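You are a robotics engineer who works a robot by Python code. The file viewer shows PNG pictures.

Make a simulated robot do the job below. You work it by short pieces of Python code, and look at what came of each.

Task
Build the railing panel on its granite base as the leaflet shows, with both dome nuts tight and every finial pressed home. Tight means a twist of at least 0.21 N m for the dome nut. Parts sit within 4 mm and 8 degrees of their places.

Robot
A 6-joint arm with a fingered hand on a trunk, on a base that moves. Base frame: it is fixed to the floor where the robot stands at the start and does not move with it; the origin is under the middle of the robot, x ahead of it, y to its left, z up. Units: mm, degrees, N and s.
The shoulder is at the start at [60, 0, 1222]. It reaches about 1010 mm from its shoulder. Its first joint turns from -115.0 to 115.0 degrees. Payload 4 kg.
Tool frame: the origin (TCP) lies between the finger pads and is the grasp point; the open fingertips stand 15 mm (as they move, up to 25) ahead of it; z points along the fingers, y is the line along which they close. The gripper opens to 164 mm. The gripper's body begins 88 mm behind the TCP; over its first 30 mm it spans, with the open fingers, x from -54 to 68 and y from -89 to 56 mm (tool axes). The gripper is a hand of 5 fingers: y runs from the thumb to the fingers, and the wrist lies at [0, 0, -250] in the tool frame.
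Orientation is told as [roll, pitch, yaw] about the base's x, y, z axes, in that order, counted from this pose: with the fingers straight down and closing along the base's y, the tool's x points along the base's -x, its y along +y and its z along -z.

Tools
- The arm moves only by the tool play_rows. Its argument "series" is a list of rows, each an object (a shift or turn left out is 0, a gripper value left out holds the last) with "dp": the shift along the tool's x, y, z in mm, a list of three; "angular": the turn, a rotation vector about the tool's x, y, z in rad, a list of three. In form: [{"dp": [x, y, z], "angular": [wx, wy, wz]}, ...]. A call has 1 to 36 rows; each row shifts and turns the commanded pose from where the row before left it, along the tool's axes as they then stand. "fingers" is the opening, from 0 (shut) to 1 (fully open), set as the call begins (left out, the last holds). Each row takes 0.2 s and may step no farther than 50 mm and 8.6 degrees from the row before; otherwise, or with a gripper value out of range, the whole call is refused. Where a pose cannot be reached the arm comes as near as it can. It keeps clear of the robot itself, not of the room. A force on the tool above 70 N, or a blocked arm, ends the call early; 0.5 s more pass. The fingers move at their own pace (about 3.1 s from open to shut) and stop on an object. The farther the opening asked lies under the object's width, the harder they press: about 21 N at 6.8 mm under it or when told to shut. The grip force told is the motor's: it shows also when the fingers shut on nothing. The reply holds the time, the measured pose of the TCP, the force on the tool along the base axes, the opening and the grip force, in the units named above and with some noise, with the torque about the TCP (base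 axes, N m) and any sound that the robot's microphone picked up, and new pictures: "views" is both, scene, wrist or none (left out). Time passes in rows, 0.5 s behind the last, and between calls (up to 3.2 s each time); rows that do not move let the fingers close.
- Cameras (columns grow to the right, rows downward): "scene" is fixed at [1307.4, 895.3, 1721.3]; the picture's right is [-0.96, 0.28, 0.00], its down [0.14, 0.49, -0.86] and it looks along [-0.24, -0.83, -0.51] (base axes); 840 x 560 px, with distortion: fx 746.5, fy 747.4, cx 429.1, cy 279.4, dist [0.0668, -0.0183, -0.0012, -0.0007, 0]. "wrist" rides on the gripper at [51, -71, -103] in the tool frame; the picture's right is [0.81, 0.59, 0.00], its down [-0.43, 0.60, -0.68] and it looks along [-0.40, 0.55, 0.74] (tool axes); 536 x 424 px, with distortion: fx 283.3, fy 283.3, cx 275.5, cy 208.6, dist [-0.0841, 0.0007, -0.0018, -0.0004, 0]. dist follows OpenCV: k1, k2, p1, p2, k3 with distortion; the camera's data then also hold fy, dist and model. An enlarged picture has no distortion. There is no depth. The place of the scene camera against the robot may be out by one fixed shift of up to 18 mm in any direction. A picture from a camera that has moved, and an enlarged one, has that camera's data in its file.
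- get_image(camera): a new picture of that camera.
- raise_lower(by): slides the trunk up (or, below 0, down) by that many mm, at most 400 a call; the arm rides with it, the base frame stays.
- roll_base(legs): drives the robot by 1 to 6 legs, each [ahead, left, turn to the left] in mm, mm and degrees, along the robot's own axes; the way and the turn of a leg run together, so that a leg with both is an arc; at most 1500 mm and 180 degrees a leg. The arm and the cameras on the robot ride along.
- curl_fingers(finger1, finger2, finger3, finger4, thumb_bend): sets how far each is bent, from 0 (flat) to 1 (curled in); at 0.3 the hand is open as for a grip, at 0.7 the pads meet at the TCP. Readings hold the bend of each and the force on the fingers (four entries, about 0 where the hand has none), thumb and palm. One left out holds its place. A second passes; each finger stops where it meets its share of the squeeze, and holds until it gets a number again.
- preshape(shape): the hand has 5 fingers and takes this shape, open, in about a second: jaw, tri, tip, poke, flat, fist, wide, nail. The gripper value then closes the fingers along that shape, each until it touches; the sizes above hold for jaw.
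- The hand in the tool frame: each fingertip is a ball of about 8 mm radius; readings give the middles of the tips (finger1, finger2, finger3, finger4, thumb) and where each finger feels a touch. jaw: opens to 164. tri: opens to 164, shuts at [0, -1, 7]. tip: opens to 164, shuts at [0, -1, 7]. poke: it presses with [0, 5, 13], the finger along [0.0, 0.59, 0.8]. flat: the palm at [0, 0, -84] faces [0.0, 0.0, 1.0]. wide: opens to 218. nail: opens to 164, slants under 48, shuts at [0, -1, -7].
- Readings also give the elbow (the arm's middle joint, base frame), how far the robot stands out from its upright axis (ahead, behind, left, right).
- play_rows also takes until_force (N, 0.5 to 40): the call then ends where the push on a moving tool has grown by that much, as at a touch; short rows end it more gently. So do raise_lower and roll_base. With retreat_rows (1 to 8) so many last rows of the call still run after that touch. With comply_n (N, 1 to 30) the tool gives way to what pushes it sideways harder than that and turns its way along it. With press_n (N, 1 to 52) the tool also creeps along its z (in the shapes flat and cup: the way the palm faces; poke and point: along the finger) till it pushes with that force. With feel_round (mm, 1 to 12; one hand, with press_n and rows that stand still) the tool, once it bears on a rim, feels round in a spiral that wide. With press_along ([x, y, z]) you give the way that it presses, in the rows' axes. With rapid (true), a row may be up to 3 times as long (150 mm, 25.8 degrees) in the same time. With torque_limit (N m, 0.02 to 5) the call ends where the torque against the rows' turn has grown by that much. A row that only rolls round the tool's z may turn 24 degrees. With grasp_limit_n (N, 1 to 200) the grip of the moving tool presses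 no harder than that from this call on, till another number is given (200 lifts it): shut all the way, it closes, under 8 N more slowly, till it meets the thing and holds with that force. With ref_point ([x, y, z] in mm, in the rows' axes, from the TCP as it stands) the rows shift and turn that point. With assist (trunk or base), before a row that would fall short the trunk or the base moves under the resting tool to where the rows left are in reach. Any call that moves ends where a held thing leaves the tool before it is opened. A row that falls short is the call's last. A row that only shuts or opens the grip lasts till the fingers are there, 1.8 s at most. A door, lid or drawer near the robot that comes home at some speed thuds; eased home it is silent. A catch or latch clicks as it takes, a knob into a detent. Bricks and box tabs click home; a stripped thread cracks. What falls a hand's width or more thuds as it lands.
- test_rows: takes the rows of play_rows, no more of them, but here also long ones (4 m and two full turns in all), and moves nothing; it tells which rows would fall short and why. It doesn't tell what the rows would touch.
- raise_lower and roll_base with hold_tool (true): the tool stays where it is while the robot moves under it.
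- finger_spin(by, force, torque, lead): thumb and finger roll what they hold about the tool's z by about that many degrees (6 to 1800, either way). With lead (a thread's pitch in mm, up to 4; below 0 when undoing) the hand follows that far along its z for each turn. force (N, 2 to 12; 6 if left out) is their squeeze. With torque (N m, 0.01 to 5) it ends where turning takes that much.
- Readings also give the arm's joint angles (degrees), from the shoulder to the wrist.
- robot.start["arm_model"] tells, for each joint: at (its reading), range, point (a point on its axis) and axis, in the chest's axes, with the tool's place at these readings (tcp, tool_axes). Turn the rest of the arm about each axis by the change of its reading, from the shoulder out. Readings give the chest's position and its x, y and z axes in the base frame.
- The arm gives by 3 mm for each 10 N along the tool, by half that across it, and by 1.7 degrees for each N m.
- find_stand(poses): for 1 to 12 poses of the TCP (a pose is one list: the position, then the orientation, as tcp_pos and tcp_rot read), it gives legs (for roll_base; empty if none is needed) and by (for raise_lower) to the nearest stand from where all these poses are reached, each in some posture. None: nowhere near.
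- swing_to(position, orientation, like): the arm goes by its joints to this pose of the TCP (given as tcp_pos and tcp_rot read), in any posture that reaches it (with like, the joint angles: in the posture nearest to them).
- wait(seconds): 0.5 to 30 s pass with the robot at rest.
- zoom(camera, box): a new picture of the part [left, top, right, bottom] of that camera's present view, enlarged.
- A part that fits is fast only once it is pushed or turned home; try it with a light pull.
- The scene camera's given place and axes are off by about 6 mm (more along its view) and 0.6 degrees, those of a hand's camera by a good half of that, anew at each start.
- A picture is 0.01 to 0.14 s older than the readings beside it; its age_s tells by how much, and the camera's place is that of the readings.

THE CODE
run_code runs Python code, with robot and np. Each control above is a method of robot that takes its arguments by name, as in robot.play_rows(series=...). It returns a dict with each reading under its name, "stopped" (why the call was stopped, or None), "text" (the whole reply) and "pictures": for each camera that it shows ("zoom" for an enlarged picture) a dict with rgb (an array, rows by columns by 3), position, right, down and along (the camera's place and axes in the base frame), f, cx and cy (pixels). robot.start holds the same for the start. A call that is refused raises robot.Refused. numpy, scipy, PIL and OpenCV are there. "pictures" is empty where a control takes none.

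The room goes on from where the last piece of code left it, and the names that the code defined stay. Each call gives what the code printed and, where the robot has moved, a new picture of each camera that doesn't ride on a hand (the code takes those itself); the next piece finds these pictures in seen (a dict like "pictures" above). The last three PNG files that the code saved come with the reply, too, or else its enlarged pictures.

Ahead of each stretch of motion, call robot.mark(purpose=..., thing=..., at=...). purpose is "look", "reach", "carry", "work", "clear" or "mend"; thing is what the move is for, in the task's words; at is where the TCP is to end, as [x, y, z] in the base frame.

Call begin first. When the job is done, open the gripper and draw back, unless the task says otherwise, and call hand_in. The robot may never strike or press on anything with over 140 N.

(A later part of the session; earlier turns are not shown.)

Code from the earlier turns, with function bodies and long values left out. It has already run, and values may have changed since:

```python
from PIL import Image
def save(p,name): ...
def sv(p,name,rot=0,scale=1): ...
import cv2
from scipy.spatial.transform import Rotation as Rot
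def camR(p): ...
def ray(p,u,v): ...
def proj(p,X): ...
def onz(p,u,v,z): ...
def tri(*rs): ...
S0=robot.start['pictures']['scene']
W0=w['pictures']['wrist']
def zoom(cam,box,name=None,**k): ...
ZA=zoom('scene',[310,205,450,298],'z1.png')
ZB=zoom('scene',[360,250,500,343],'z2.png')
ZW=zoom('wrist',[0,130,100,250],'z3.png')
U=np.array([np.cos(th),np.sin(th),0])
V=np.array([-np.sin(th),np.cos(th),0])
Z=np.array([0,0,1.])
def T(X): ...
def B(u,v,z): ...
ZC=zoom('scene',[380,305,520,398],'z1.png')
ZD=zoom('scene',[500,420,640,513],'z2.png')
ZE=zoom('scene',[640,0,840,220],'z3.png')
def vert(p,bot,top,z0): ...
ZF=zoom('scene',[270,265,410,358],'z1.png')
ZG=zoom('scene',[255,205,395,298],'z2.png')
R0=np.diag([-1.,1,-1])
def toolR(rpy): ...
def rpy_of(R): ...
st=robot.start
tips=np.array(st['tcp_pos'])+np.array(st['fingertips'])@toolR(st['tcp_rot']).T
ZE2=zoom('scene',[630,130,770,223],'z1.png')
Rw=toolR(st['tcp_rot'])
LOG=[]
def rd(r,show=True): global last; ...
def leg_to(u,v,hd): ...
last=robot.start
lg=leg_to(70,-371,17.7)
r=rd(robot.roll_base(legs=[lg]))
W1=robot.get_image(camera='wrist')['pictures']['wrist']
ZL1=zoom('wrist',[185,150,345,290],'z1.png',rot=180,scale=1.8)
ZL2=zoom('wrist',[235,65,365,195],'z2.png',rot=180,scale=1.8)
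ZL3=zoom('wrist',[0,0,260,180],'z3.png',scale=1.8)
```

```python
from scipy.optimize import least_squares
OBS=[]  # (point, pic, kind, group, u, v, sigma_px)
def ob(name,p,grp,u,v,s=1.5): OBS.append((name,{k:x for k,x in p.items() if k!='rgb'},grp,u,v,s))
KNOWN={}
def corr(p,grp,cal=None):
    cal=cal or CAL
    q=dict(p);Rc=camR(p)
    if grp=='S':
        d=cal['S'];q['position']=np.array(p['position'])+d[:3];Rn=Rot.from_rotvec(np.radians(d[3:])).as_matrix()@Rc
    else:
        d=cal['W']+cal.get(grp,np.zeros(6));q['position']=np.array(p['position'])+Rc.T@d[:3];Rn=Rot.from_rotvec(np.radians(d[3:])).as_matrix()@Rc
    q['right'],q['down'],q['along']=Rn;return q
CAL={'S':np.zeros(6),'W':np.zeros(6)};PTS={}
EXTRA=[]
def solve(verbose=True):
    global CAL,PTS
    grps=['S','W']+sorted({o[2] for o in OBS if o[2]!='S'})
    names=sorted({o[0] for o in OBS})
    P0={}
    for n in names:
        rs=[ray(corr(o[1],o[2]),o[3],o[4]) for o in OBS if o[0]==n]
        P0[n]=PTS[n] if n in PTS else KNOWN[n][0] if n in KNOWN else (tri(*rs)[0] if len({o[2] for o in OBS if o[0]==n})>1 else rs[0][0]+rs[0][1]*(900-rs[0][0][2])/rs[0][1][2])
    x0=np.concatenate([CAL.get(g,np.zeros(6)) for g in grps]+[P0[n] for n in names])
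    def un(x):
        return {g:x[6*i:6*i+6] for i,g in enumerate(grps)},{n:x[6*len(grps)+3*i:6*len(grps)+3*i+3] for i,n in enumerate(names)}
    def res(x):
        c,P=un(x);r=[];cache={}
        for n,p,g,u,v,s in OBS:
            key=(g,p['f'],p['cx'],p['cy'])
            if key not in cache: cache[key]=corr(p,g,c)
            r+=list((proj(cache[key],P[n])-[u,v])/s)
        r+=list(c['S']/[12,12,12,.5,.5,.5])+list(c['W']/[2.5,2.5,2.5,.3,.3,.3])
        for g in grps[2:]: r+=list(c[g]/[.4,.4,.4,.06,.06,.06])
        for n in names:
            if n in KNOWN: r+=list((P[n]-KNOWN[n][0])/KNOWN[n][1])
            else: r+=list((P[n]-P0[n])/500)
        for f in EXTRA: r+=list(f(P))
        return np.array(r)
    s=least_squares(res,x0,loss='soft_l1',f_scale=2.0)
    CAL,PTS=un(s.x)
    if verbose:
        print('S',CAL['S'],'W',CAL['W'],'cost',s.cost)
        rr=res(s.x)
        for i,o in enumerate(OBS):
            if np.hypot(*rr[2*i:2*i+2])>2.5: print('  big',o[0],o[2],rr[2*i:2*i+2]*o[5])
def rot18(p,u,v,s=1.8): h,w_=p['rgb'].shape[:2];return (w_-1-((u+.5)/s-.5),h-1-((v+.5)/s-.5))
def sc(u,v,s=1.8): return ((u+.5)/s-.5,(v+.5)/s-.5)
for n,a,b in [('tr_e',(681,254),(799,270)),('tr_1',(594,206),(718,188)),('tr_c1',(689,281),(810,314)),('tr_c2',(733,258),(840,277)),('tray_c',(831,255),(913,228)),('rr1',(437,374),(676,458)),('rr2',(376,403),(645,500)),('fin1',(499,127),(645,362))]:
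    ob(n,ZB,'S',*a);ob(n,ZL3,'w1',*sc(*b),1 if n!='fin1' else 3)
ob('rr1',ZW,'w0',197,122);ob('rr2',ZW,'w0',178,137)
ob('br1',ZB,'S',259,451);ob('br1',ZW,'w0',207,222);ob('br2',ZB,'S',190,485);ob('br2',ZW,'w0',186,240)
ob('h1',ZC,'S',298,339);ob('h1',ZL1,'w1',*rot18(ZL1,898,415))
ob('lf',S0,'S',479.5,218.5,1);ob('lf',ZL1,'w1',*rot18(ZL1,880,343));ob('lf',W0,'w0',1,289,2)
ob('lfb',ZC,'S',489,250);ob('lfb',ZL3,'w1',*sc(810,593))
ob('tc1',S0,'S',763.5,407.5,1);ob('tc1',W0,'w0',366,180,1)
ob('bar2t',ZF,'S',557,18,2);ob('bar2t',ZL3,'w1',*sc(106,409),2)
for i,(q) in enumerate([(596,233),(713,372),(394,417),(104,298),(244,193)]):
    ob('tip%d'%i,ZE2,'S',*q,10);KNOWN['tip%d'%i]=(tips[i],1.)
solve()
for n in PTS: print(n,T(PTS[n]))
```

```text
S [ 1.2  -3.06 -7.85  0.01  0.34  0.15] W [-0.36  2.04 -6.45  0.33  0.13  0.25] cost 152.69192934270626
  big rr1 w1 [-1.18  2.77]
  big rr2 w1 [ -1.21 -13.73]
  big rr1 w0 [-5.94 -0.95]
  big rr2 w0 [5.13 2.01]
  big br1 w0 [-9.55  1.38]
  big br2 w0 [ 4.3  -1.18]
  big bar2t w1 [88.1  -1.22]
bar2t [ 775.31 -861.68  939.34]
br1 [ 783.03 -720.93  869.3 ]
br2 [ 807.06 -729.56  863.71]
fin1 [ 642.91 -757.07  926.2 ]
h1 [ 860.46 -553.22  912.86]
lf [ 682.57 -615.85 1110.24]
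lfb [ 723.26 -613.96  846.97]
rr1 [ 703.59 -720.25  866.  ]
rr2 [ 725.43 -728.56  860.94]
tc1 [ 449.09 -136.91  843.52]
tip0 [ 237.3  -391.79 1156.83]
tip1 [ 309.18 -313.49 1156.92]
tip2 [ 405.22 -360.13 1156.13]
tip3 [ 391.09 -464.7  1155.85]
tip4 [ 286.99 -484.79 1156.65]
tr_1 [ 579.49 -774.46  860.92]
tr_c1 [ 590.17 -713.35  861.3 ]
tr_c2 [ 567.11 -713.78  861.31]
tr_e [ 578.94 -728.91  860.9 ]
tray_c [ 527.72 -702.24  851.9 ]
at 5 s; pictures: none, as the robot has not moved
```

```python
OBS[:]=[o for o in OBS if not(o[0] in('rr1','rr2','br1','br2','bar2t') and o[2]!='S') and o[0]!='bar2t']
ob('rr1',ZW,'w0',178,137);ob('rr2',ZW,'w0',183,176);ob('br1',ZW,'w0',186,240);ob('br2',ZW,'w0',190,275)
ob('rr1',ZL3,'w1',*sc(668,468));ob('rr2',ZL3,'w1',*sc(645,500))
ob('bar3t',ZF,'S',426,-55,200);OBS.pop()
ob('bar3t',ZG,'S',523,305,2);ob('bar3t',ZL3,'w1',*sc(106,409),2)
PTS={};CAL={'S':np.zeros(6),'W':np.zeros(6)}
solve()
for n in PTS: print(n,T(PTS[n]))
W1c=corr(W1,'w1')
print([T(onz(corr(ZL2,'w1'),*rot18(ZL2,*q),846)) for q in [(0,440),(232,756)]])
```

```text
S [  1.52 -13.63 -11.14  -0.11   0.15  -0.25] W [-1.36  1.29 -3.08  0.19  0.22 -0.14] cost 15.151279946143145
  big lf w0 [-6.07  5.07]
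bar3t [ 795.83 -896.37  968.53]
br1 [ 781.12 -721.36  876.79]
br2 [ 811.23 -720.83  877.51]
fin1 [ 640.08 -757.29  930.98]
h1 [ 855.93 -557.85  915.6 ]
lf [ 679.42 -618.57 1111.34]
lfb [ 720.22 -616.71  851.12]
rr1 [ 702.35 -720.87  873.14]
rr2 [ 730.2  -720.52  873.73]
tc1 [ 449.11 -141.08  844.21]
tip0 [ 237.3  -391.8  1156.84]
tip1 [ 309.22 -313.58 1156.91]
tip2 [ 405.24 -360.22 1156.19]
tip3 [ 391.05 -464.72 1155.96]
tip4 [ 286.95 -484.76 1156.72]
tr_1 [ 577.49 -773.72  866.51]
tr_c1 [ 588.24 -713.59  866.4 ]
tr_c2 [ 565.49 -713.79  866.48]
tr_e [ 577.11 -728.84  866.15]
tray_c [ 526.7  -702.05  857.16]
[array([ 452.24, -419.27,  846.  ]), array([ 452.82, -549.95,  846.  ])]
at 5 s; pictures: none, as the robot has not moved
```

```python
from scipy.interpolate import CubicSpline
from scipy.spatial.transform import Slerp
YAW0=25.3-90
def Ryaw(a=0,tx=0,ty=0):
    # tool down, y along table depth turned by a (deg); optional lean about table U (tx) and V (ty)
    return Rot.from_rotvec(np.radians(tx)*U+np.radians(ty)*V).as_matrix()@toolR([0,0,YAW0+a])
def cur(): return np.array(last['tcp_pos'],float),toolR(last['tcp_rot'])
def rows_from(poses,p0,Rs):
    rows=[];p=p0;R=Rs
    for q,Q in poses:
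        rows.append({'dp':[float(x) for x in R.T@(q-p)],'angular':[float(x) for x in Rot.from_matrix(R.T@Q).as_rotvec()]});p,R=q,Q
    return rows
def plan(wps,R1=None,vmax=44,rad=45,rot_span=(0,1),vend=6,acc=14,start=None):
    p0,Rs=start or cur();P=[p0]+[B(*w_) for w_ in wps]
    if R1 is None:R1=Rs
    pts=[P[0]]
    for i in range(1,len(P)-1):
        a,b,c=P[i-1],P[i],P[i+1];la,lc=np.linalg.norm(a-b),np.linalg.norm(c-b)
        rr=rad[i-1] if isinstance(rad,(list,tuple)) else rad
        s=b+(a-b)/la*min(rr,la*(.5 if i>1 else .9));e=b+(c-b)/lc*min(rr,lc*(.5 if i<len(P)-2 else .9))
        for t in np.linspace(0,1,15): pts.append((1-t)**2*s+2*t*(1-t)*b+t*t*e)
    pts.append(P[-1]);pts=np.array(pts)
    s=np.r_[0,np.cumsum(np.linalg.norm(np.diff(pts,axis=0),axis=1))];L=s[-1]
    rv=Rot.from_matrix(Rs.T@R1).as_rotvec();ang=np.degrees(np.linalg.norm(rv))
    def fr(x): return float(np.clip((x/max(L,1e-6)-rot_span[0])/(rot_span[1]-rot_span[0]),0,1))
    vrot=8.2*L*(rot_span[1]-rot_span[0])/max(ang,1e-6)
    for n in range(1,80):
        k=np.arange(n);v=np.minimum(np.minimum(vmax,acc*(k+1)),vend+acc*(n-1-k)).astype(float)
        x=0
        for j in range(n):
            if x+v[j]>rot_span[0]*L and x<rot_span[1]*L: v[j]=min(v[j],vrot)
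            x+=v[j]
        if v.sum()>=L:
            xs=np.cumsum(v)*L/v.sum();f=np.diff([0]+[fr(x) for x in xs])*ang
            if f.max()<=8.5: break
    poses=[(np.array([np.interp(x,s,pts[:,j]) for j in range(3)]),Rs@Rot.from_rotvec(rv*fr(x)).as_matrix()) for x in xs]
    return rows_from(poses,p0,Rs),poses
def go(wps,R1=None,w=None,still=0,kw={},show=True,**k):
    rows,poses=plan(wps,R1,**k);rows+=[{'dp':[0,0,0]}]*still
    a=dict(kw)
    if w is not None:a['fingers']=float(w)/164
    while rows:
        r=rd(robot.play_rows(series=rows[:36],**a),show);rows=rows[36:];a.pop('fingers',None)
        if r['stopped']:break
    return r
lg=leg_to(120,-545,25.3);print(lg)
r=rd(robot.roll_base(legs=[lg]));print(T(list(r['robot x, y, heading'][:2])+[0]),r['robot x, y, heading'],r['stands out'])
W2=robot.get_image(camera='wrist')['pictures']['wrist'];sv(W2,'w.png',0,1.5)
Sc=corr(ZB,'S');print(T(onz(Sc,329,342,873.5)))
for uv in [(716,-1042,925),(865,-272,1000),(865,-272,965)]:
    rows,_=plan([uv],Ryaw());print(uv,robot.test_rows(series=rows[:36])['text'])
```

```text
[62.16013387216322, -165.21590709937107, 7.600000000000001]
T [ 585.8 -768.9 1232.4] rot [0.0, 0.1, 25.4] F [-0.1 -0.3  0. ] M [-0.02 -0.05 -0.02] w 163.8 gf 0.1 stop None t 6.8
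[ 121.34 -545.92    0.  ] [343.0, -441.7, 25.6] [593.0, 339.0, 308.0, 325.0]
[ 716.93 -760.53  873.5 ]
(716, -1042, 925) every row is in reach
fingertips at the last pose, as now bent (base frame): [[1010.0, -550.0, 937.0], [1135.0, -557.0, 919.0], [1180.0, -653.0, 920.0], [1106.0, -754.0, 937.0], [1010.0, -675.0, 919.0]]
(865, -272, 1000) every row is in reach
fingertips at the last pose, as now bent (base frame): [[816.0, 210.0, 1012.0], [941.0, 203.0, 995.0], [987.0, 107.0, 995.0], [913.0, 6.0, 1012.0], [816.0, 85.0, 994.0]]
(865, -272, 965) every row is in reach
fingertips at the last pose, as now bent (base frame): [[816.0, 210.0, 977.0], [942.0, 203.0, 960.0], [987.0, 107.0, 960.0], [913.0, 6.0, 978.0], [817.0, 85.0, 959.0]]
at 7 s; pictures: scene, w.png
```

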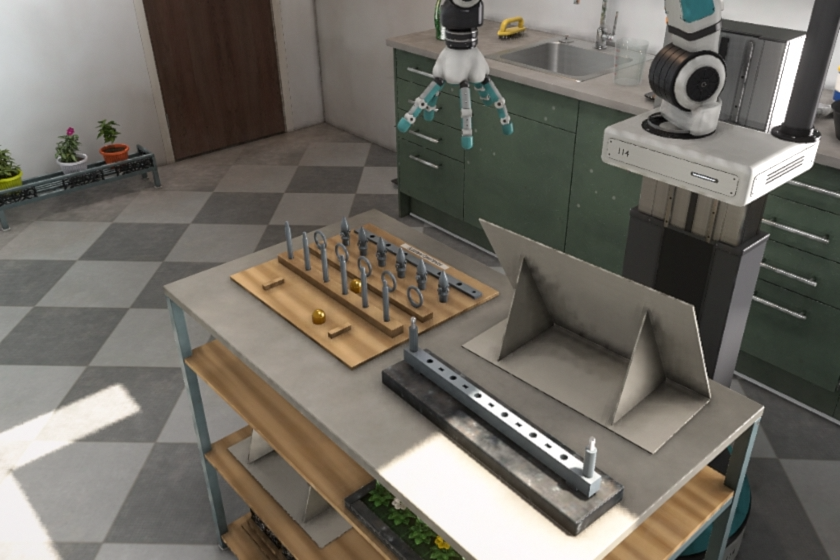

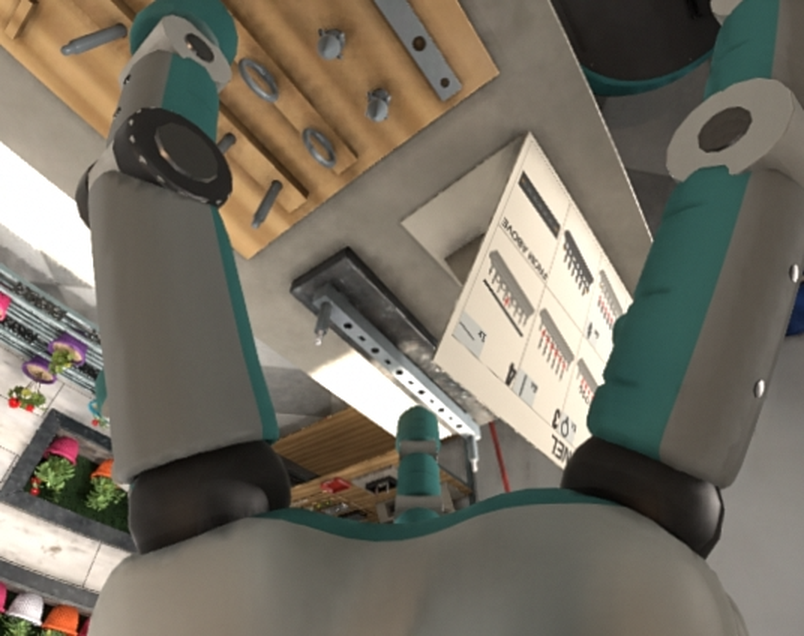

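```python
A1=zoom('wrist',[190,160,330,320],'z1.png',scale=1.8)
A2=zoom('wrist',[150,10,330,160],'z2.png',scale=1.8)
print(A1['f'],A2['f'])
```

```text
731.2 734.0
at 7 s; pictures: z1.png, z2.png
```

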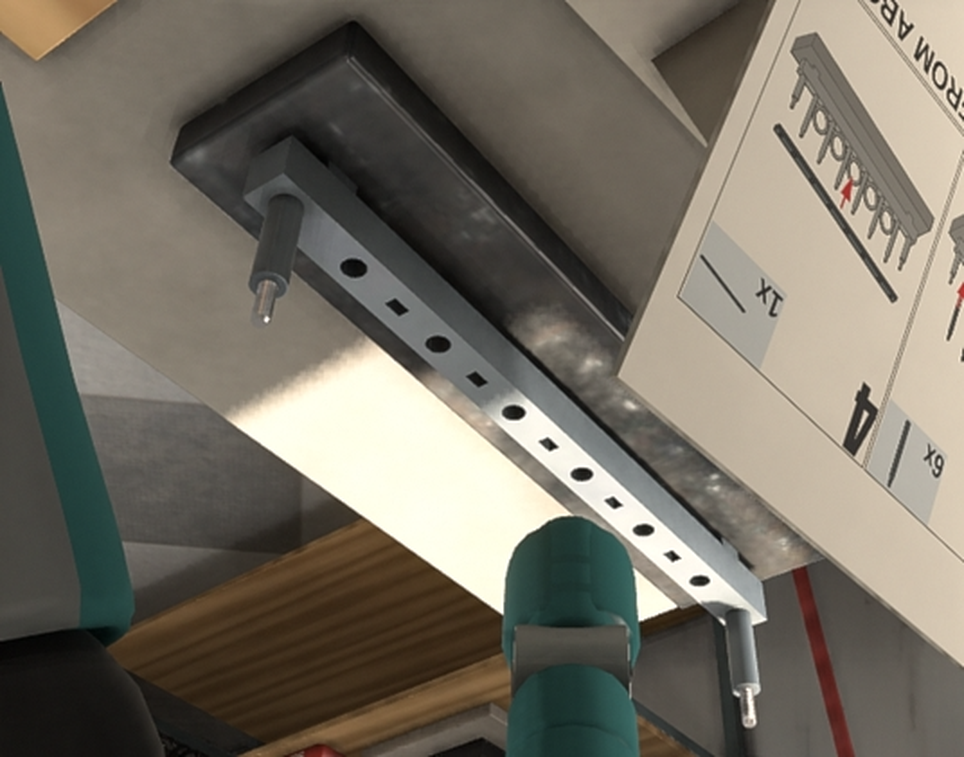

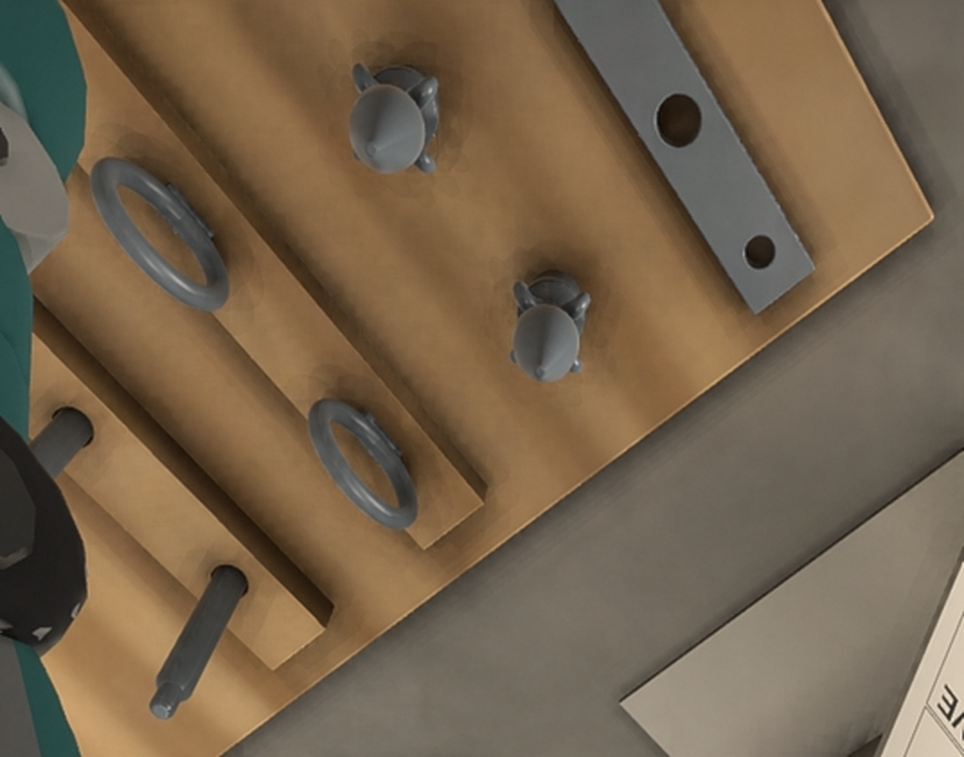

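```python
ZH=zoom('scene',[440,362,580,455],'z1.png')
def blob(p,u,v,r,frac=0.6,show=False):
    g=cv2.GaussianBlur(np.asarray(p['rgb']).astype(np.float32).mean(2),(0,0),.7)
    yy,xx=np.mgrid[:g.shape[0],:g.shape[1]]
    for it in range(2):
        d=np.hypot(xx-u,yy-v)
        ins=np.percentile(g[d<r*.4],75);out=np.percentile(g[(d>r*.9)&(d<r*1.2)],50)
        m=((g<ins+(out-ins)*frac)&(d<r*1.25)).astype(np.uint8)
        n,lab=cv2.connectedComponents(m);l=lab[int(round(v)),int(round(u))]
        if l==0: return (u,v)
        mm=lab==l;u,v=xx[mm].mean(),yy[mm].mean()
    return (u,v)
hs=['h1','s1','h2','s2','h3','s3','h4','s4','h5','s5','h6']
for n,q in zip(hs,[(353,267),(397,306),(438,344),(476,379),(513,412),(548,444),(581,474),(613,502),(643,529),(672,555),(700,580)]):
    a=sc(*q);b=blob(A1,*a,9 if n[0]=='h' else 8,.5);print(n,np.round(a,1),np.round(b,1));ob(n,A1,'w2',*(b if np.hypot(a[0]-b[0],a[1]-b[1])<1.2 else a),.6)
OBS[:]=[o for o in OBS if not(o[0]=='h1' and o[2]=='S')]
for n,q in zip(hs[:5],[(298,339),(367,388),(438,439),(511,491),(587,545)]):
    b=blob(ZC,*q,24,.5);print(n,q,np.round(b,1));ob(n,ZC,'S',*q,1)
for n,q in zip(hs[7:],[(113,33),(200,95),(290,160),(384,226)]):
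    b=blob(ZD,*q,26,.5);print(n,q,np.round(b,1));ob(n,ZD,'S',*q,1)
ob('postR',ZC,'S',198,80);ob('postR',A1,'w2',*sc(261,320),1);ob('postL',ZD,'S',556,110);ob('postL',A1,'w2',*sc(749,722),1.5)
ob('lf',A1,'w2',*sc(618,375),1);ob('lfb',A2,'w2',*sc(620,704),1)
for n,q in dict(tr_e=(760,252),tr_1=(678,120),tr_c1=(755,313),tr_c2=(816,268),tray_c=(932,216),rr1=(483,504),rr2=(424,548),br1=(326,627),br2=(274,669),fin1=(542,372)).items(): ob(n,A2,'w2',*sc(*q),1)
ob('bar1t',A2,'w2',*sc(161,711),1.5);ob('bar1t',ZB,'S',147,187,2)
ob('fin2',A2,'w2',*sc(372,150),1.5);ob('fin2',ZB,'S',368,56,2)
ob('ring1',A2,'w2',*sc(363,463),1.5);ob('ring1',ZB,'S',329,284,2)
ob('ring2',A2,'w2',*sc(160,233),1.5);ob('ring2',ZB,'S',173,190,2)
solve()
for n in PTS: print(n,T(PTS[n]))
```

```text
h1 [195.9 148.1] [196.4 148.5]
s1 [220.3 169.8] [220.5 170.5]
h2 [243.1 190.9] [243.2 191. ]
s2 [264.2 210.3] [264.8 210.5]
h3 [284.8 228.7] [285.  228.9]
s3 [304.2 246.4] [304.6 246.6]
h4 [322.6 263.1] [323.2 263.3]
s4 [340.3 278.7] [340.7 279.1]
h5 [357.  293.7] [357.5 294.3]
s5 [373.1 308.1] [373.5 308.9]
h6 [388.7 322. ] [388.7 322.6]
h1 (298, 339) [298.2 339.6]
s1 (367, 388) [366.9 388.5]
h2 (438, 439) [437.9 439. ]
s2 (511, 491) [511.1 491. ]
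h3 (587, 545) [586.7 544.8]
s4 (113, 33) [112.3  33.3]
h5 (200, 95) [199.6  95.4]
s5 (290, 160) [289.9 159.8]
h6 (384, 226) [383.5 226.5]
S [  0.9  -15.08  -9.52  -0.05   0.15  -0.33] W [-1.74  1.41 -3.56  0.22  0.21 -0.2 ] cost 20.016125919840917
  big lf w0 [-7.05  5.47]
bar1t [ 796.1  -756.32  970.04]
bar3t [ 795.38 -896.55  969.13]
br1 [ 780.86 -721.63  877.35]
br2 [ 810.62 -721.27  877.84]
fin1 [ 640.77 -755.96  932.33]
fin2 [ 641.01 -825.76  932.13]
h1 [ 855.52 -558.55  916.  ]
h2 [ 857.5  -496.45  916.08]
h3 [ 859.43 -434.51  916.25]
h4 [ 873.58 -354.87  900.64]
h5 [ 863.33 -310.42  916.68]
h6 [ 865.32 -248.51  916.93]
lf [ 677.74 -619.34 1113.16]
lfb [ 720.35 -616.73  851.85]
postL [ 865.98 -204.28  985.43]
postR [ 853.47 -604.21  984.02]
ring1 [ 716.21 -761.16  897.33]
ring2 [ 716.07 -846.38  897.38]
rr1 [ 702.08 -721.12  873.56]
rr2 [ 730.04 -721.12  874.  ]
s1 [ 856.5  -527.46  916.14]
s2 [ 858.48 -465.51  916.2 ]
s3 [ 872.63 -387.17  900.6 ]
s4 [ 862.33 -341.36  916.54]
s5 [ 864.56 -279.34  916.82]
tc1 [ 449.64 -141.14  844.5 ]
tip0 [ 237.31 -391.79 1156.82]
tip1 [ 309.23 -313.58 1156.9 ]
tip2 [ 405.24 -360.22 1156.2 ]
tip3 [ 391.05 -464.71 1155.96]
tip4 [ 286.95 -484.75 1156.7 ]
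tr_1 [ 577.33 -773.8   866.8 ]
tr_c1 [ 588.23 -713.99  866.55]
tr_c2 [ 565.16 -713.98  866.63]
tr_e [ 577.1  -728.79  866.56]
tray_c [ 526.89 -702.12  857.41]
at 7 s; pictures: z1.png
```

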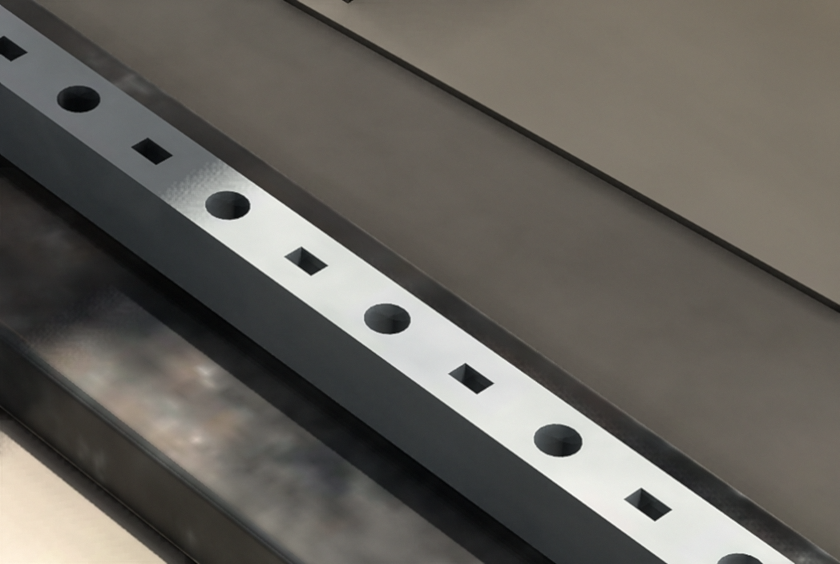

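```python
ob('s3',ZH,'S',306,261,1);ob('h4',ZH,'S',387,319,1)
robot.mark(purpose='reach',thing='first ring',at=B(717,-761,918).tolist())
r=go([(717,-763,1080),(717,-761,960)],Ryaw(0),w=30,rot_span=(0,.8),rad=80)
print(r['text'])
W3=robot.get_image(camera='wrist')['pictures']['wrist'];sv(W3,'w.png',0,1.8)
A3=zoom('scene',[330,170,510,320],'z1.png')
```

```text
T [ 716.9 -761.2  960.5] rot [-0.1, 0.1, -64.7] F [-0.3  0.5  0. ] M [0.01 0.   0.01] w 30.6 gf 0.1 stop None t 10.9
time_s: 10.9
tcp_pos: [973.4, -381.8, 960.5]
tcp_rot: [-0.1, 0.1, -64.7]
wrist_force: [-0.5, 0.3, 0.0]
moment: [0.01, 0.01, 0.01]
width: 30.6
finger_force: 0.1
shape: tip
bend: [0.0, 0.63, 0.62, 0.0, 0.62]
finger forces: [0.0, 0.0, 0.0, 0.0, 0.0, 0.0]
fingertips: [[111.4, -36.0, -9.9], [12.9, 18.0, 5.7], [-13.9, 19.0, 7.1], [-113.0, -35.7, -9.9], [0.7, -23.2, 5.7]]
joint angles: [22.2, 48.3, 0.0, 91.6, 0.2, 40.0, -22.3]
elbow: [685.3, -399.4, 1496.1]
joints allow a turn about the tool's z of: [190.0, -150.0]
trunk travel left (down, up): [-820.0, 170.0]
robot x, y, heading: [343.0, -441.8, 25.6]
stands out: [658.0, 339.0, 308.0, 344.0]
chest position: [340.7, -440.7, 1292.0]
chest axes: [[0.9036, 0.4284, -0.0018], [-0.4284, 0.9036, 0.0], [0.0017, 0.0007, 1.0]]
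at 11 s; pictures: scene, w.png, z1.png
```

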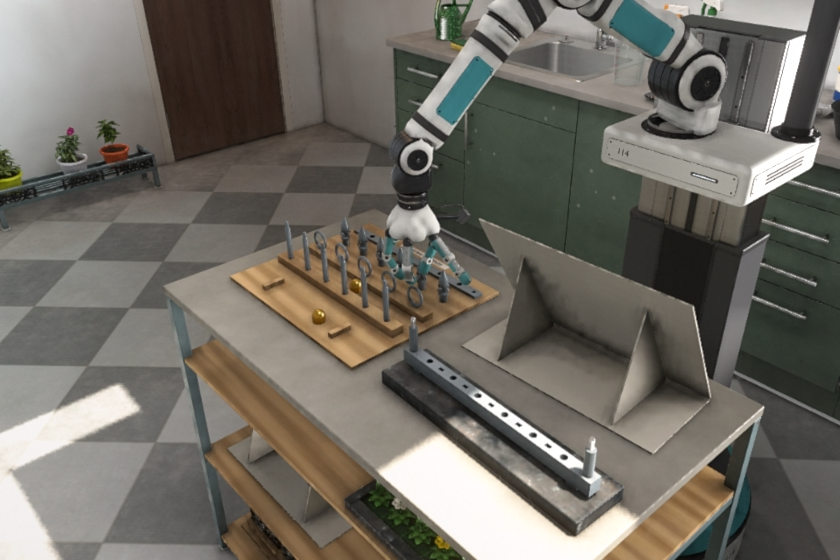

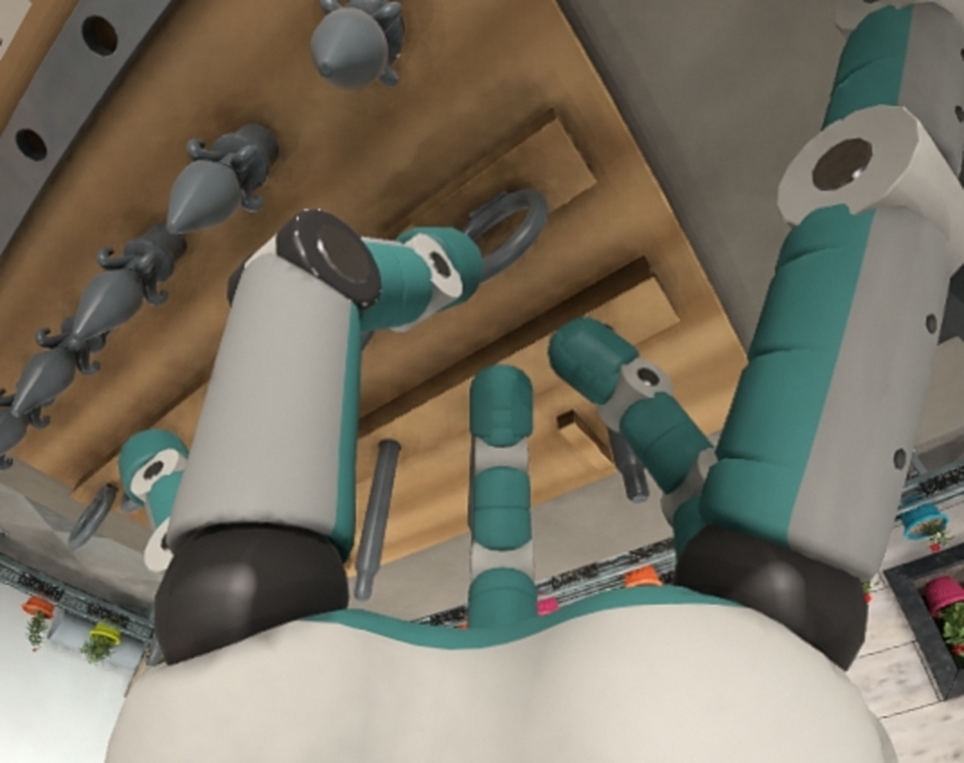

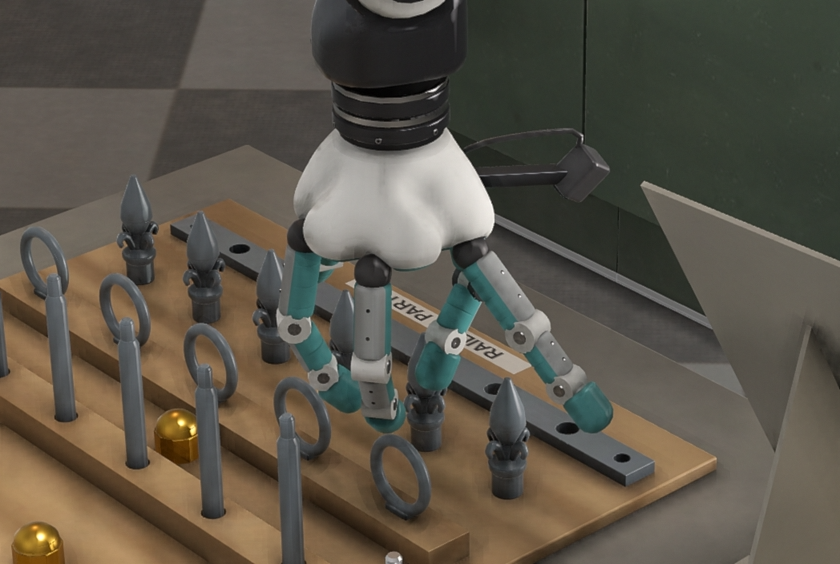

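```python
A4=zoom('wrist',[240,50,390,190],'z1.png',scale=1.8)
A5=zoom('wrist',[0,0,240,150],'z2.png',scale=1.8)
A6=zoom('scene',[360,240,500,333],'z3.png')
```

```text
at 11 s; pictures: z1.png, z2.png, z3.png
```

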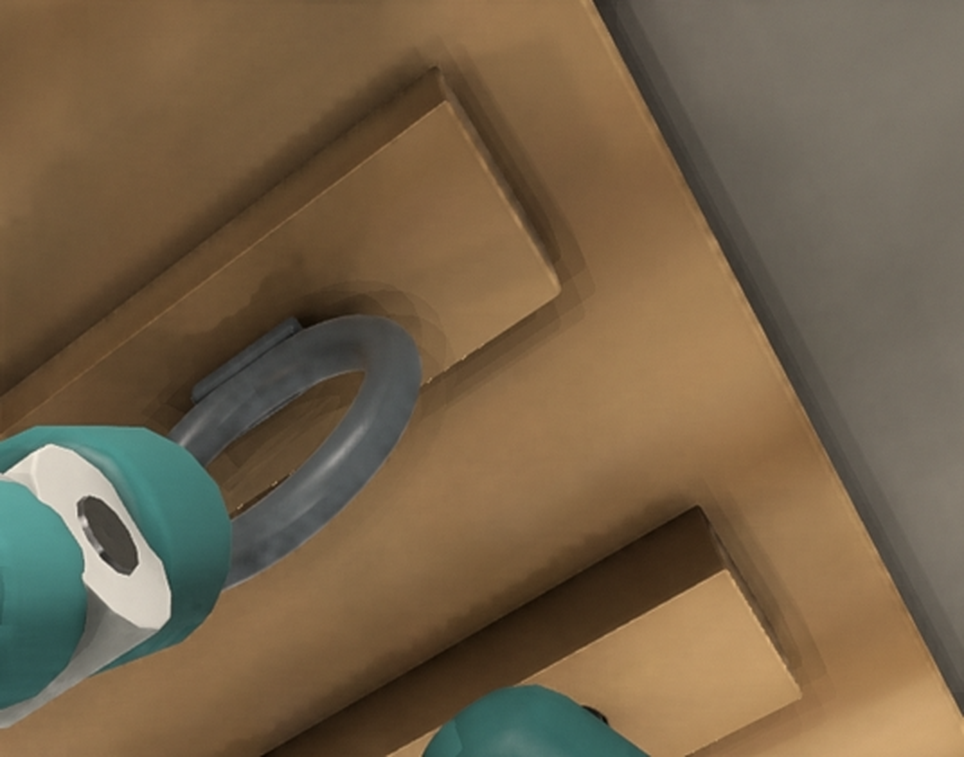

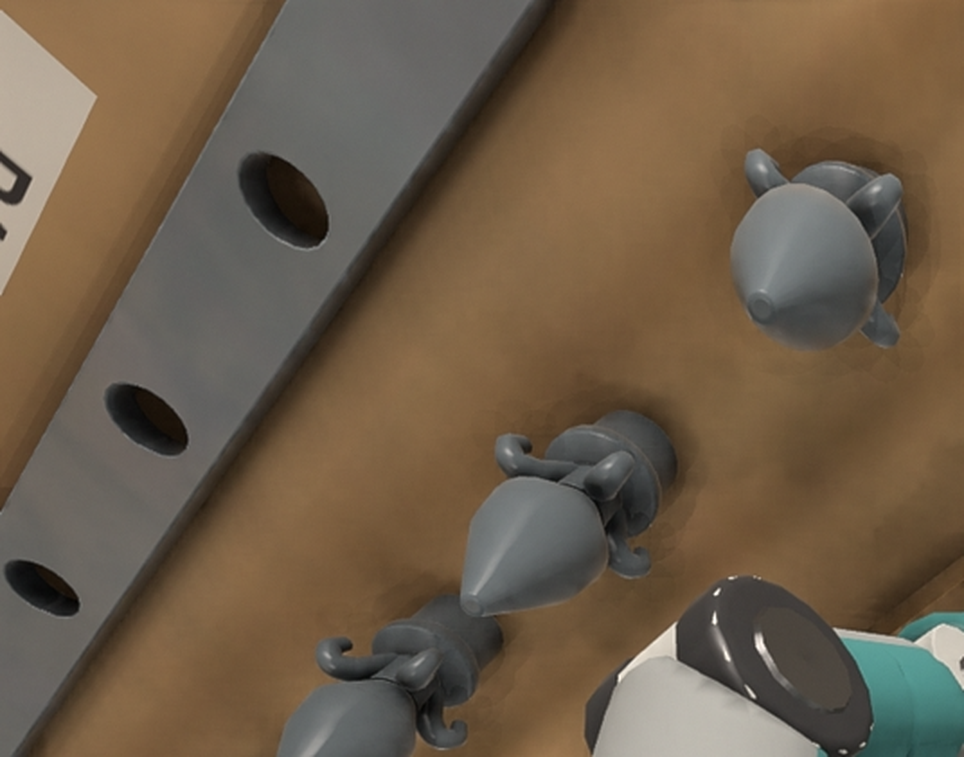

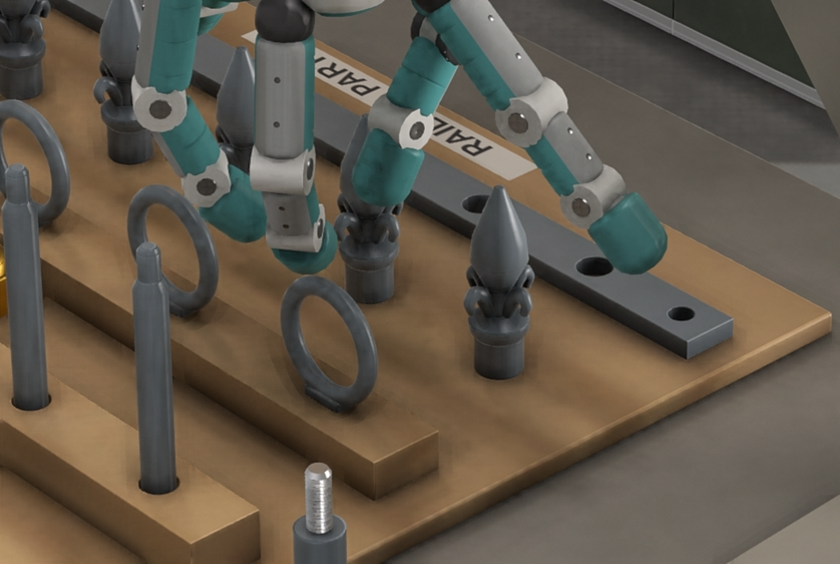

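```python
for n,q in dict(rr1=(446,101),rr2=(558,292),br1=(728,570),br2=(801,695)).items(): ob(n,A4,'w3',*sc(*q),1.5)
for n,q in dict(fin1=(761,305),fin2=(471,604),tr_2=(283,201),tr_3=(146,419),tr_4=(42,588)).items(): ob(n,A5,'w3',*sc(*q),1.2)
ob('tr_2',ZL3,'w1',*sc(592,59),1);ob('tr_5',ZA,'S',467,242);ob('tr_6',ZA,'S',372,190)
OBS[:]=[o for o in OBS if not(o[0]=='lf' and o[2]=='w0') and o[0] not in('tr_5','tr_6','tr_3','tr_4')]
solve()
for n in ['ring1','ring2','fin1','fin2','h1','h6','s5','rr1','rr2','tr_2','tr_1','tr_e','bar1t']: print(n,T(PTS[n]))
def overlay(p,grp,curves,name,scale=1.8,crop=None,rot=0):
    q=corr(p,grp);im=np.asarray(p['rgb']).astype(np.uint8).copy()
    im=cv2.resize(im,None,fx=scale,fy=scale,interpolation=cv2.INTER_CUBIC)
    cols=[(255,0,0),(255,255,0),(0,255,255),(255,0,255),(0,255,0)]
    for i,c in enumerate(curves):
        uv=np.atleast_2d((proj(q,c)+.5)*scale-.5)
        if len(uv)==1: cv2.drawMarker(im,tuple(int(round(x)) for x in uv[0]),cols[i%5],cv2.MARKER_CROSS,10,1)
        else: cv2.polylines(im,[np.round(uv*16).astype(np.int32)],False,cols[i%5],1,cv2.LINE_AA,4)
    if crop: im=im[crop[1]:crop[3],crop[0]:crop[2]]
    if name: Image.fromarray(im).save(name)
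    return im
def circ(c,r,a,b,n=60):
    t=np.linspace(0,2*np.pi,n)[:,None];return np.array(c)+r*(np.cos(t)*a+np.sin(t)*b)
c=PTS['ring1']
overlay(A4,'w3',[circ(c,20,V,Z)],'z1.png');overlay(A6,'S',[circ(c,20,V,Z),circ(PTS['ring2'],20,V,Z)]+[np.array(last['tcp_pos'])+toolR(last['tcp_rot'])@np.array(t) for t in last['fingertips']],'z2.png',1.3)
```

```text
S [  1.06 -16.04 -10.05  -0.07   0.12  -0.37] W [-0.69  0.47 -4.75  0.08  0.28 -0.2 ] cost 16.132937835105047
ring1 [ 714.34 -762.75  896.51]
ring2 [ 714.16 -848.09  896.62]
fin1 [ 638.86 -757.29  931.49]
fin2 [ 638.92 -827.24  931.19]
h1 [ 853.82 -560.15  914.99]
h6 [ 863.59 -250.03  915.38]
s5 [ 862.84 -280.88  915.33]
rr1 [ 699.83 -722.91  872.49]
rr2 [ 728.39 -723.02  873.15]
tr_2 [ 575.47 -837.    865.63]
tr_1 [ 575.24 -775.42  865.89]
tr_e [ 575.03 -730.33  865.64]
bar1t [ 794.39 -757.83  969.36]
at 11 s; pictures: z1.png, z2.png
```

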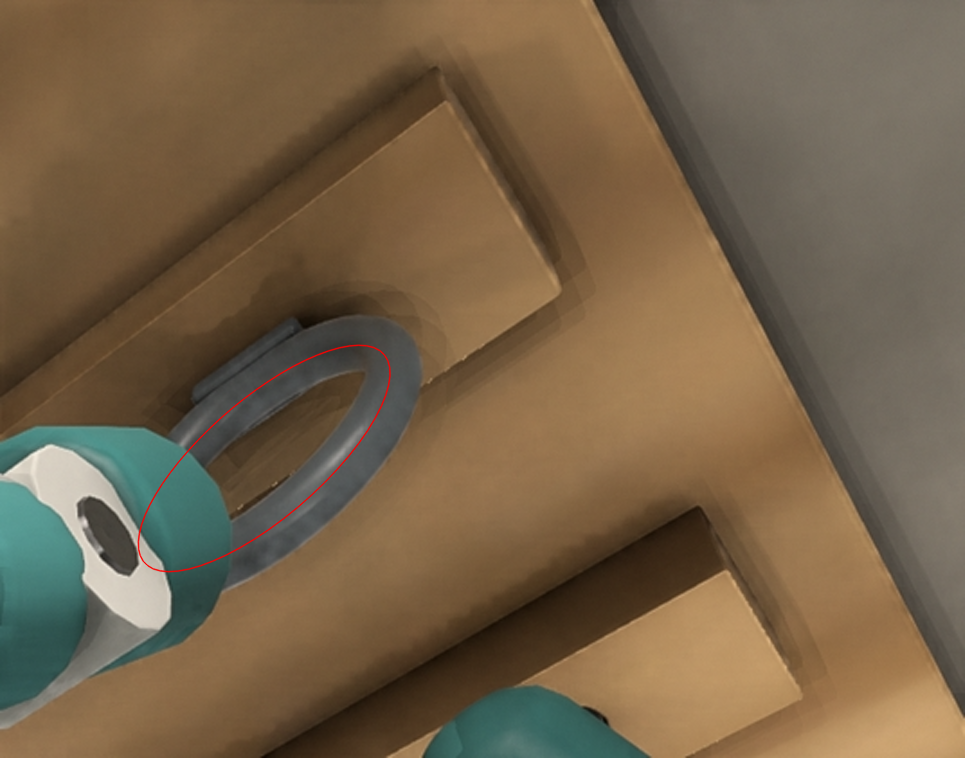

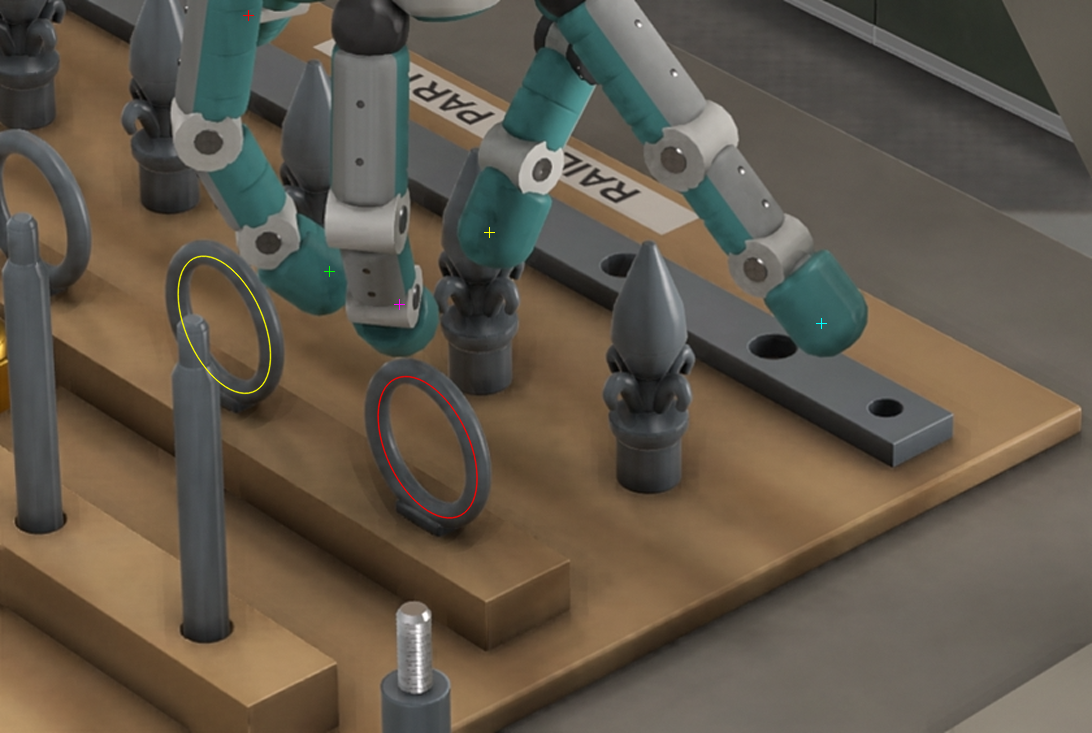

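```python
def grip(w,n,rows=1,show=True,**k):
    return rd(robot.play_rows(series=[{'dp':[0,0,0]}]*rows,fingers=float(w)/164,grasp_limit_n=n,**k),show)
def fing(): print('  tips',[last['fingertips'][i] for i in (1,2,4)],'ff',last['finger forces'],[l for l in last['text'].split('\n') if any(k in l for k in('touch','sound','heard','click','thud','felt','feel','stopp'))])
r=go([(715.6,-762.7,923)],Ryaw(0),vmax=20)
r=grip(0,15);fing();print(r['text'])
A7=zoom('scene',[370,255,470,322],'z1.png')
A8=zoom('wrist',[200,70,380,230],'z2.png',scale=1.8)
```

```text
T [ 714.3 -763.1  924.7] rot [0.1, -0.1, -64.8] F [-0.6 -0.3 -1.7] M [-0.01  0.   -0.02] w 30.6 gf 0.1 stop None t 11.8
T [ 714.3 -763.1  924.6] rot [0.1, -0.2, -64.8] F [-0.  -1.   0.9] M [-0.03 -0.02  0.05] w 4.3 gf 15.5 stop None t 13.3
  tips [[7.8, 9.5, 7.0], [-6.1, 7.8, 7.8], [1.1, -10.4, 6.6]] ff [0.0, 5.8, 6.4, 0.0, 7.8, 0.0] ['touch: [-, [3.9, 4.7, 7.2], [-3.8, 4.0, 7.0], -, [0.6, -4.6, 5.7]]']
time_s: 13.3
tcp_pos: [971.9, -384.7, 924.6]
tcp_rot: [0.1, -0.2, -64.8]
wrist_force: [0.4, -0.9, 0.9]
mean force: [-0.1, -0.13, 0.26]
moment: [-0.02, -0.03, 0.05]
width: 4.3
finger_force: 15.5
shape: tip
bend: [0.0, 0.69, 0.69, 0.0, 0.69]
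finger forces: [0.0, 5.8, 6.4, 0.0, 7.8, 0.0]
fingertips: [[111.5, -36.0, -8.7], [7.8, 9.5, 7.0], [-6.1, 7.8, 7.8], [-111.7, -36.2, -9.0], [1.1, -10.4, 6.6]]
touch: [-, [3.9, 4.7, 7.2], [-3.8, 4.0, 7.0], -, [0.6, -4.6, 5.7]]
joint angles: [22.3, 52.4, 0.0, 90.8, -0.1, 36.5, -22.2]
elbow: [695.2, -400.1, 1475.3]
joints allow a turn about the tool's z of: [190.0, -150.0]
trunk travel left (down, up): [-820.0, 170.0]
robot x, y, heading: [343.0, -441.8, 25.6]
stands out: [655.0, 339.0, 308.0, 344.0]
chest position: [340.9, -440.7, 1291.9]
chest axes: [[0.9036, 0.4284, -0.0019], [-0.4284, 0.9036, 0.0001], [0.0018, 0.0008, 1.0]]
at 13 s; pictures: scene, z1.png, z2.png
```

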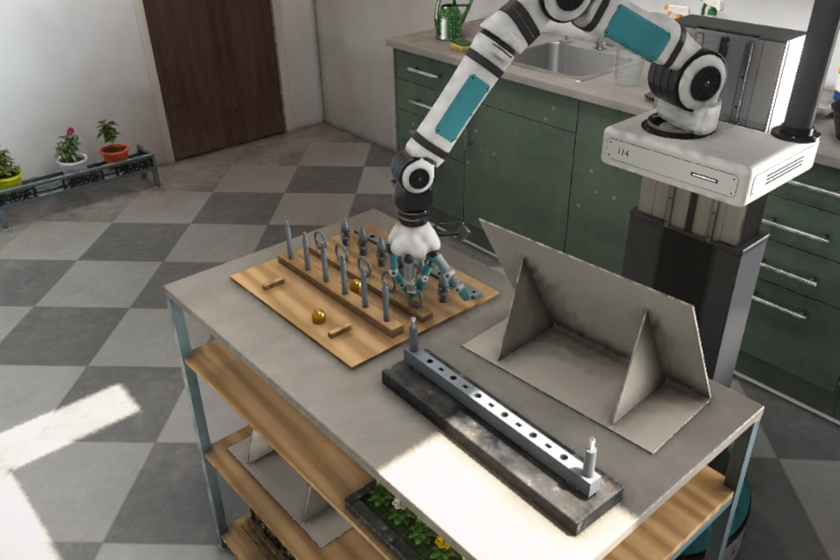

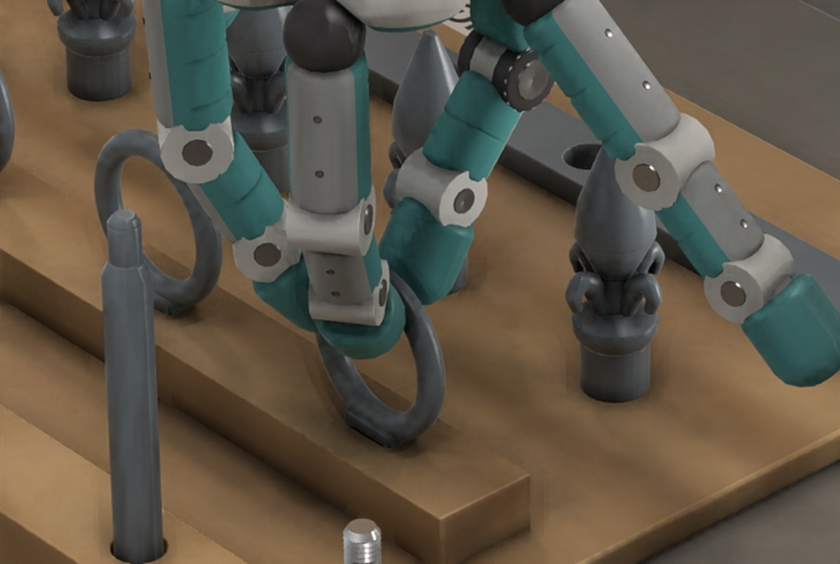

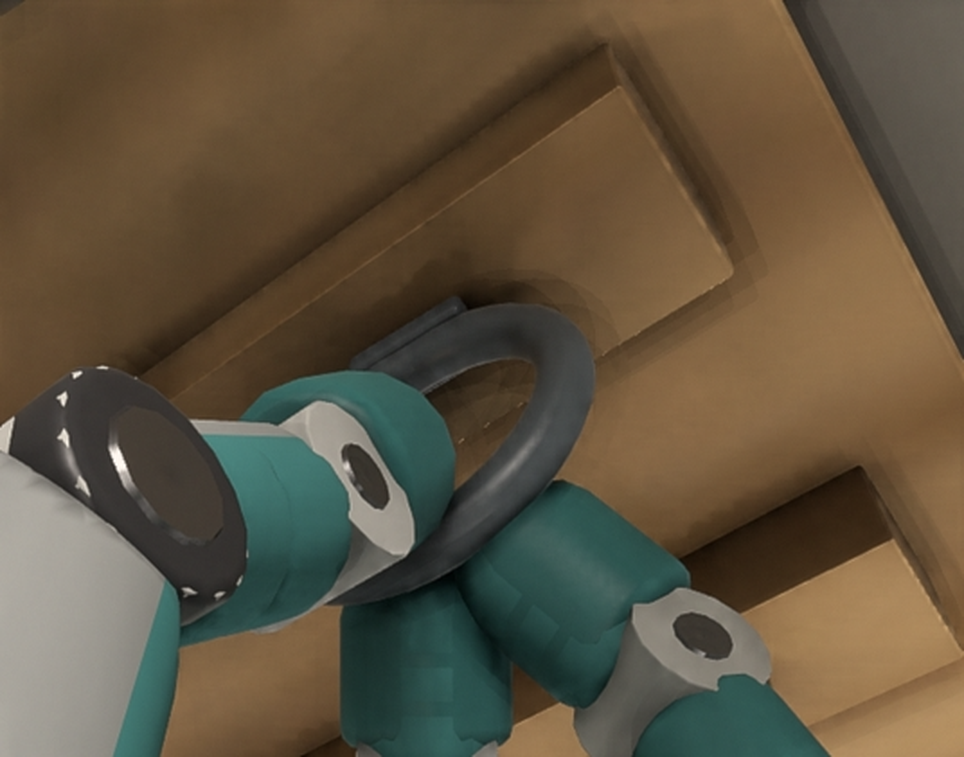

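```python
for n,q in dict(rr1=(619,87),rr2=(733,275),br1=(893,538)).items(): ob(n,A8,'w4',*sc(*q),1.5)
solve()
for n in ['ring1','h1','h6','s5','rr1']: print(n,T(PTS[n]))
s5=T(PTS['s5']);p=T(last['tcp_pos'])
robot.mark(purpose='carry',thing='first ring',at=B(s5[0],s5[1],967).tolist())
wps=[(p[0],p[1],1060),(845,-748,1060),(s5[0],s5[1],1040),(s5[0],s5[1]-.4,989)]
rows,_=plan(wps,Ryaw(-1.8),rad=[50,70,40],acc=9,rot_span=(.3,.8));print(len(rows),robot.test_rows(series=rows)['text'])
r=go(wps,Ryaw(-1.8),rad=[50,70,40],acc=9,rot_span=(.3,.8),still=2);fing()
def zat(cam,X,half,name=None,grp=None,**k):
    p=robot.get_image(camera=cam)['pictures'][cam]
    u,v=proj(corr(p,'S' if cam=='scene' else 'W_'),X);a=1.5 if cam=='scene' else 536/424
    return zoom(cam,[u-half*a,v-half,u+half*a,v+half],name,**k)
B1=zat('scene',B(s5[0],s5[1],935),46.7,'z1.png')
B2=zat('wrist',B(s5[0],s5[1],935),55,'z2.png',scale=1.8)
```

```text
S [  1.13 -15.94 -10.18  -0.07   0.12  -0.36] W [-0.73  0.43 -4.72  0.08  0.27 -0.21] cost 16.87068922712605
ring1 [ 714.37 -762.72  896.46]
h1 [ 853.86 -560.1   914.93]
h6 [ 863.62 -249.97  915.36]
s5 [ 862.87 -280.81  915.3 ]
rr1 [ 699.79 -722.95  872.38]
21 every row is in reach
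fingertips at the last pose, as now bent (base frame): [[822.0, 203.0, 999.0], [905.0, 125.0, 983.0], [909.0, 113.0, 983.0], [911.0, -1.0, 999.0], [891.0, 111.0, 983.0]]
T [ 863.2 -279.8  989.5] rot [0.2, 0.0, -66.3] F [ 0.8  0.3 -0.7] M [ 0.01  0.   -0.04] w 4.3 gf 14.6 stop None t 19.0
  tips [[6.0, 8.2, 6.1], [-6.1, 7.8, 7.8], [0.0, -9.4, 5.7]] ff [0.0, 7.3, 8.6, 0.0, 13.5, 0.1] ['touch: [-, [5.1, 2.7, 4.7], [-5.1, 3.0, 6.2], -, [0.0, -4.2, 5.0]]']
at 19 s; pictures: scene, z1.png, z2.png
```

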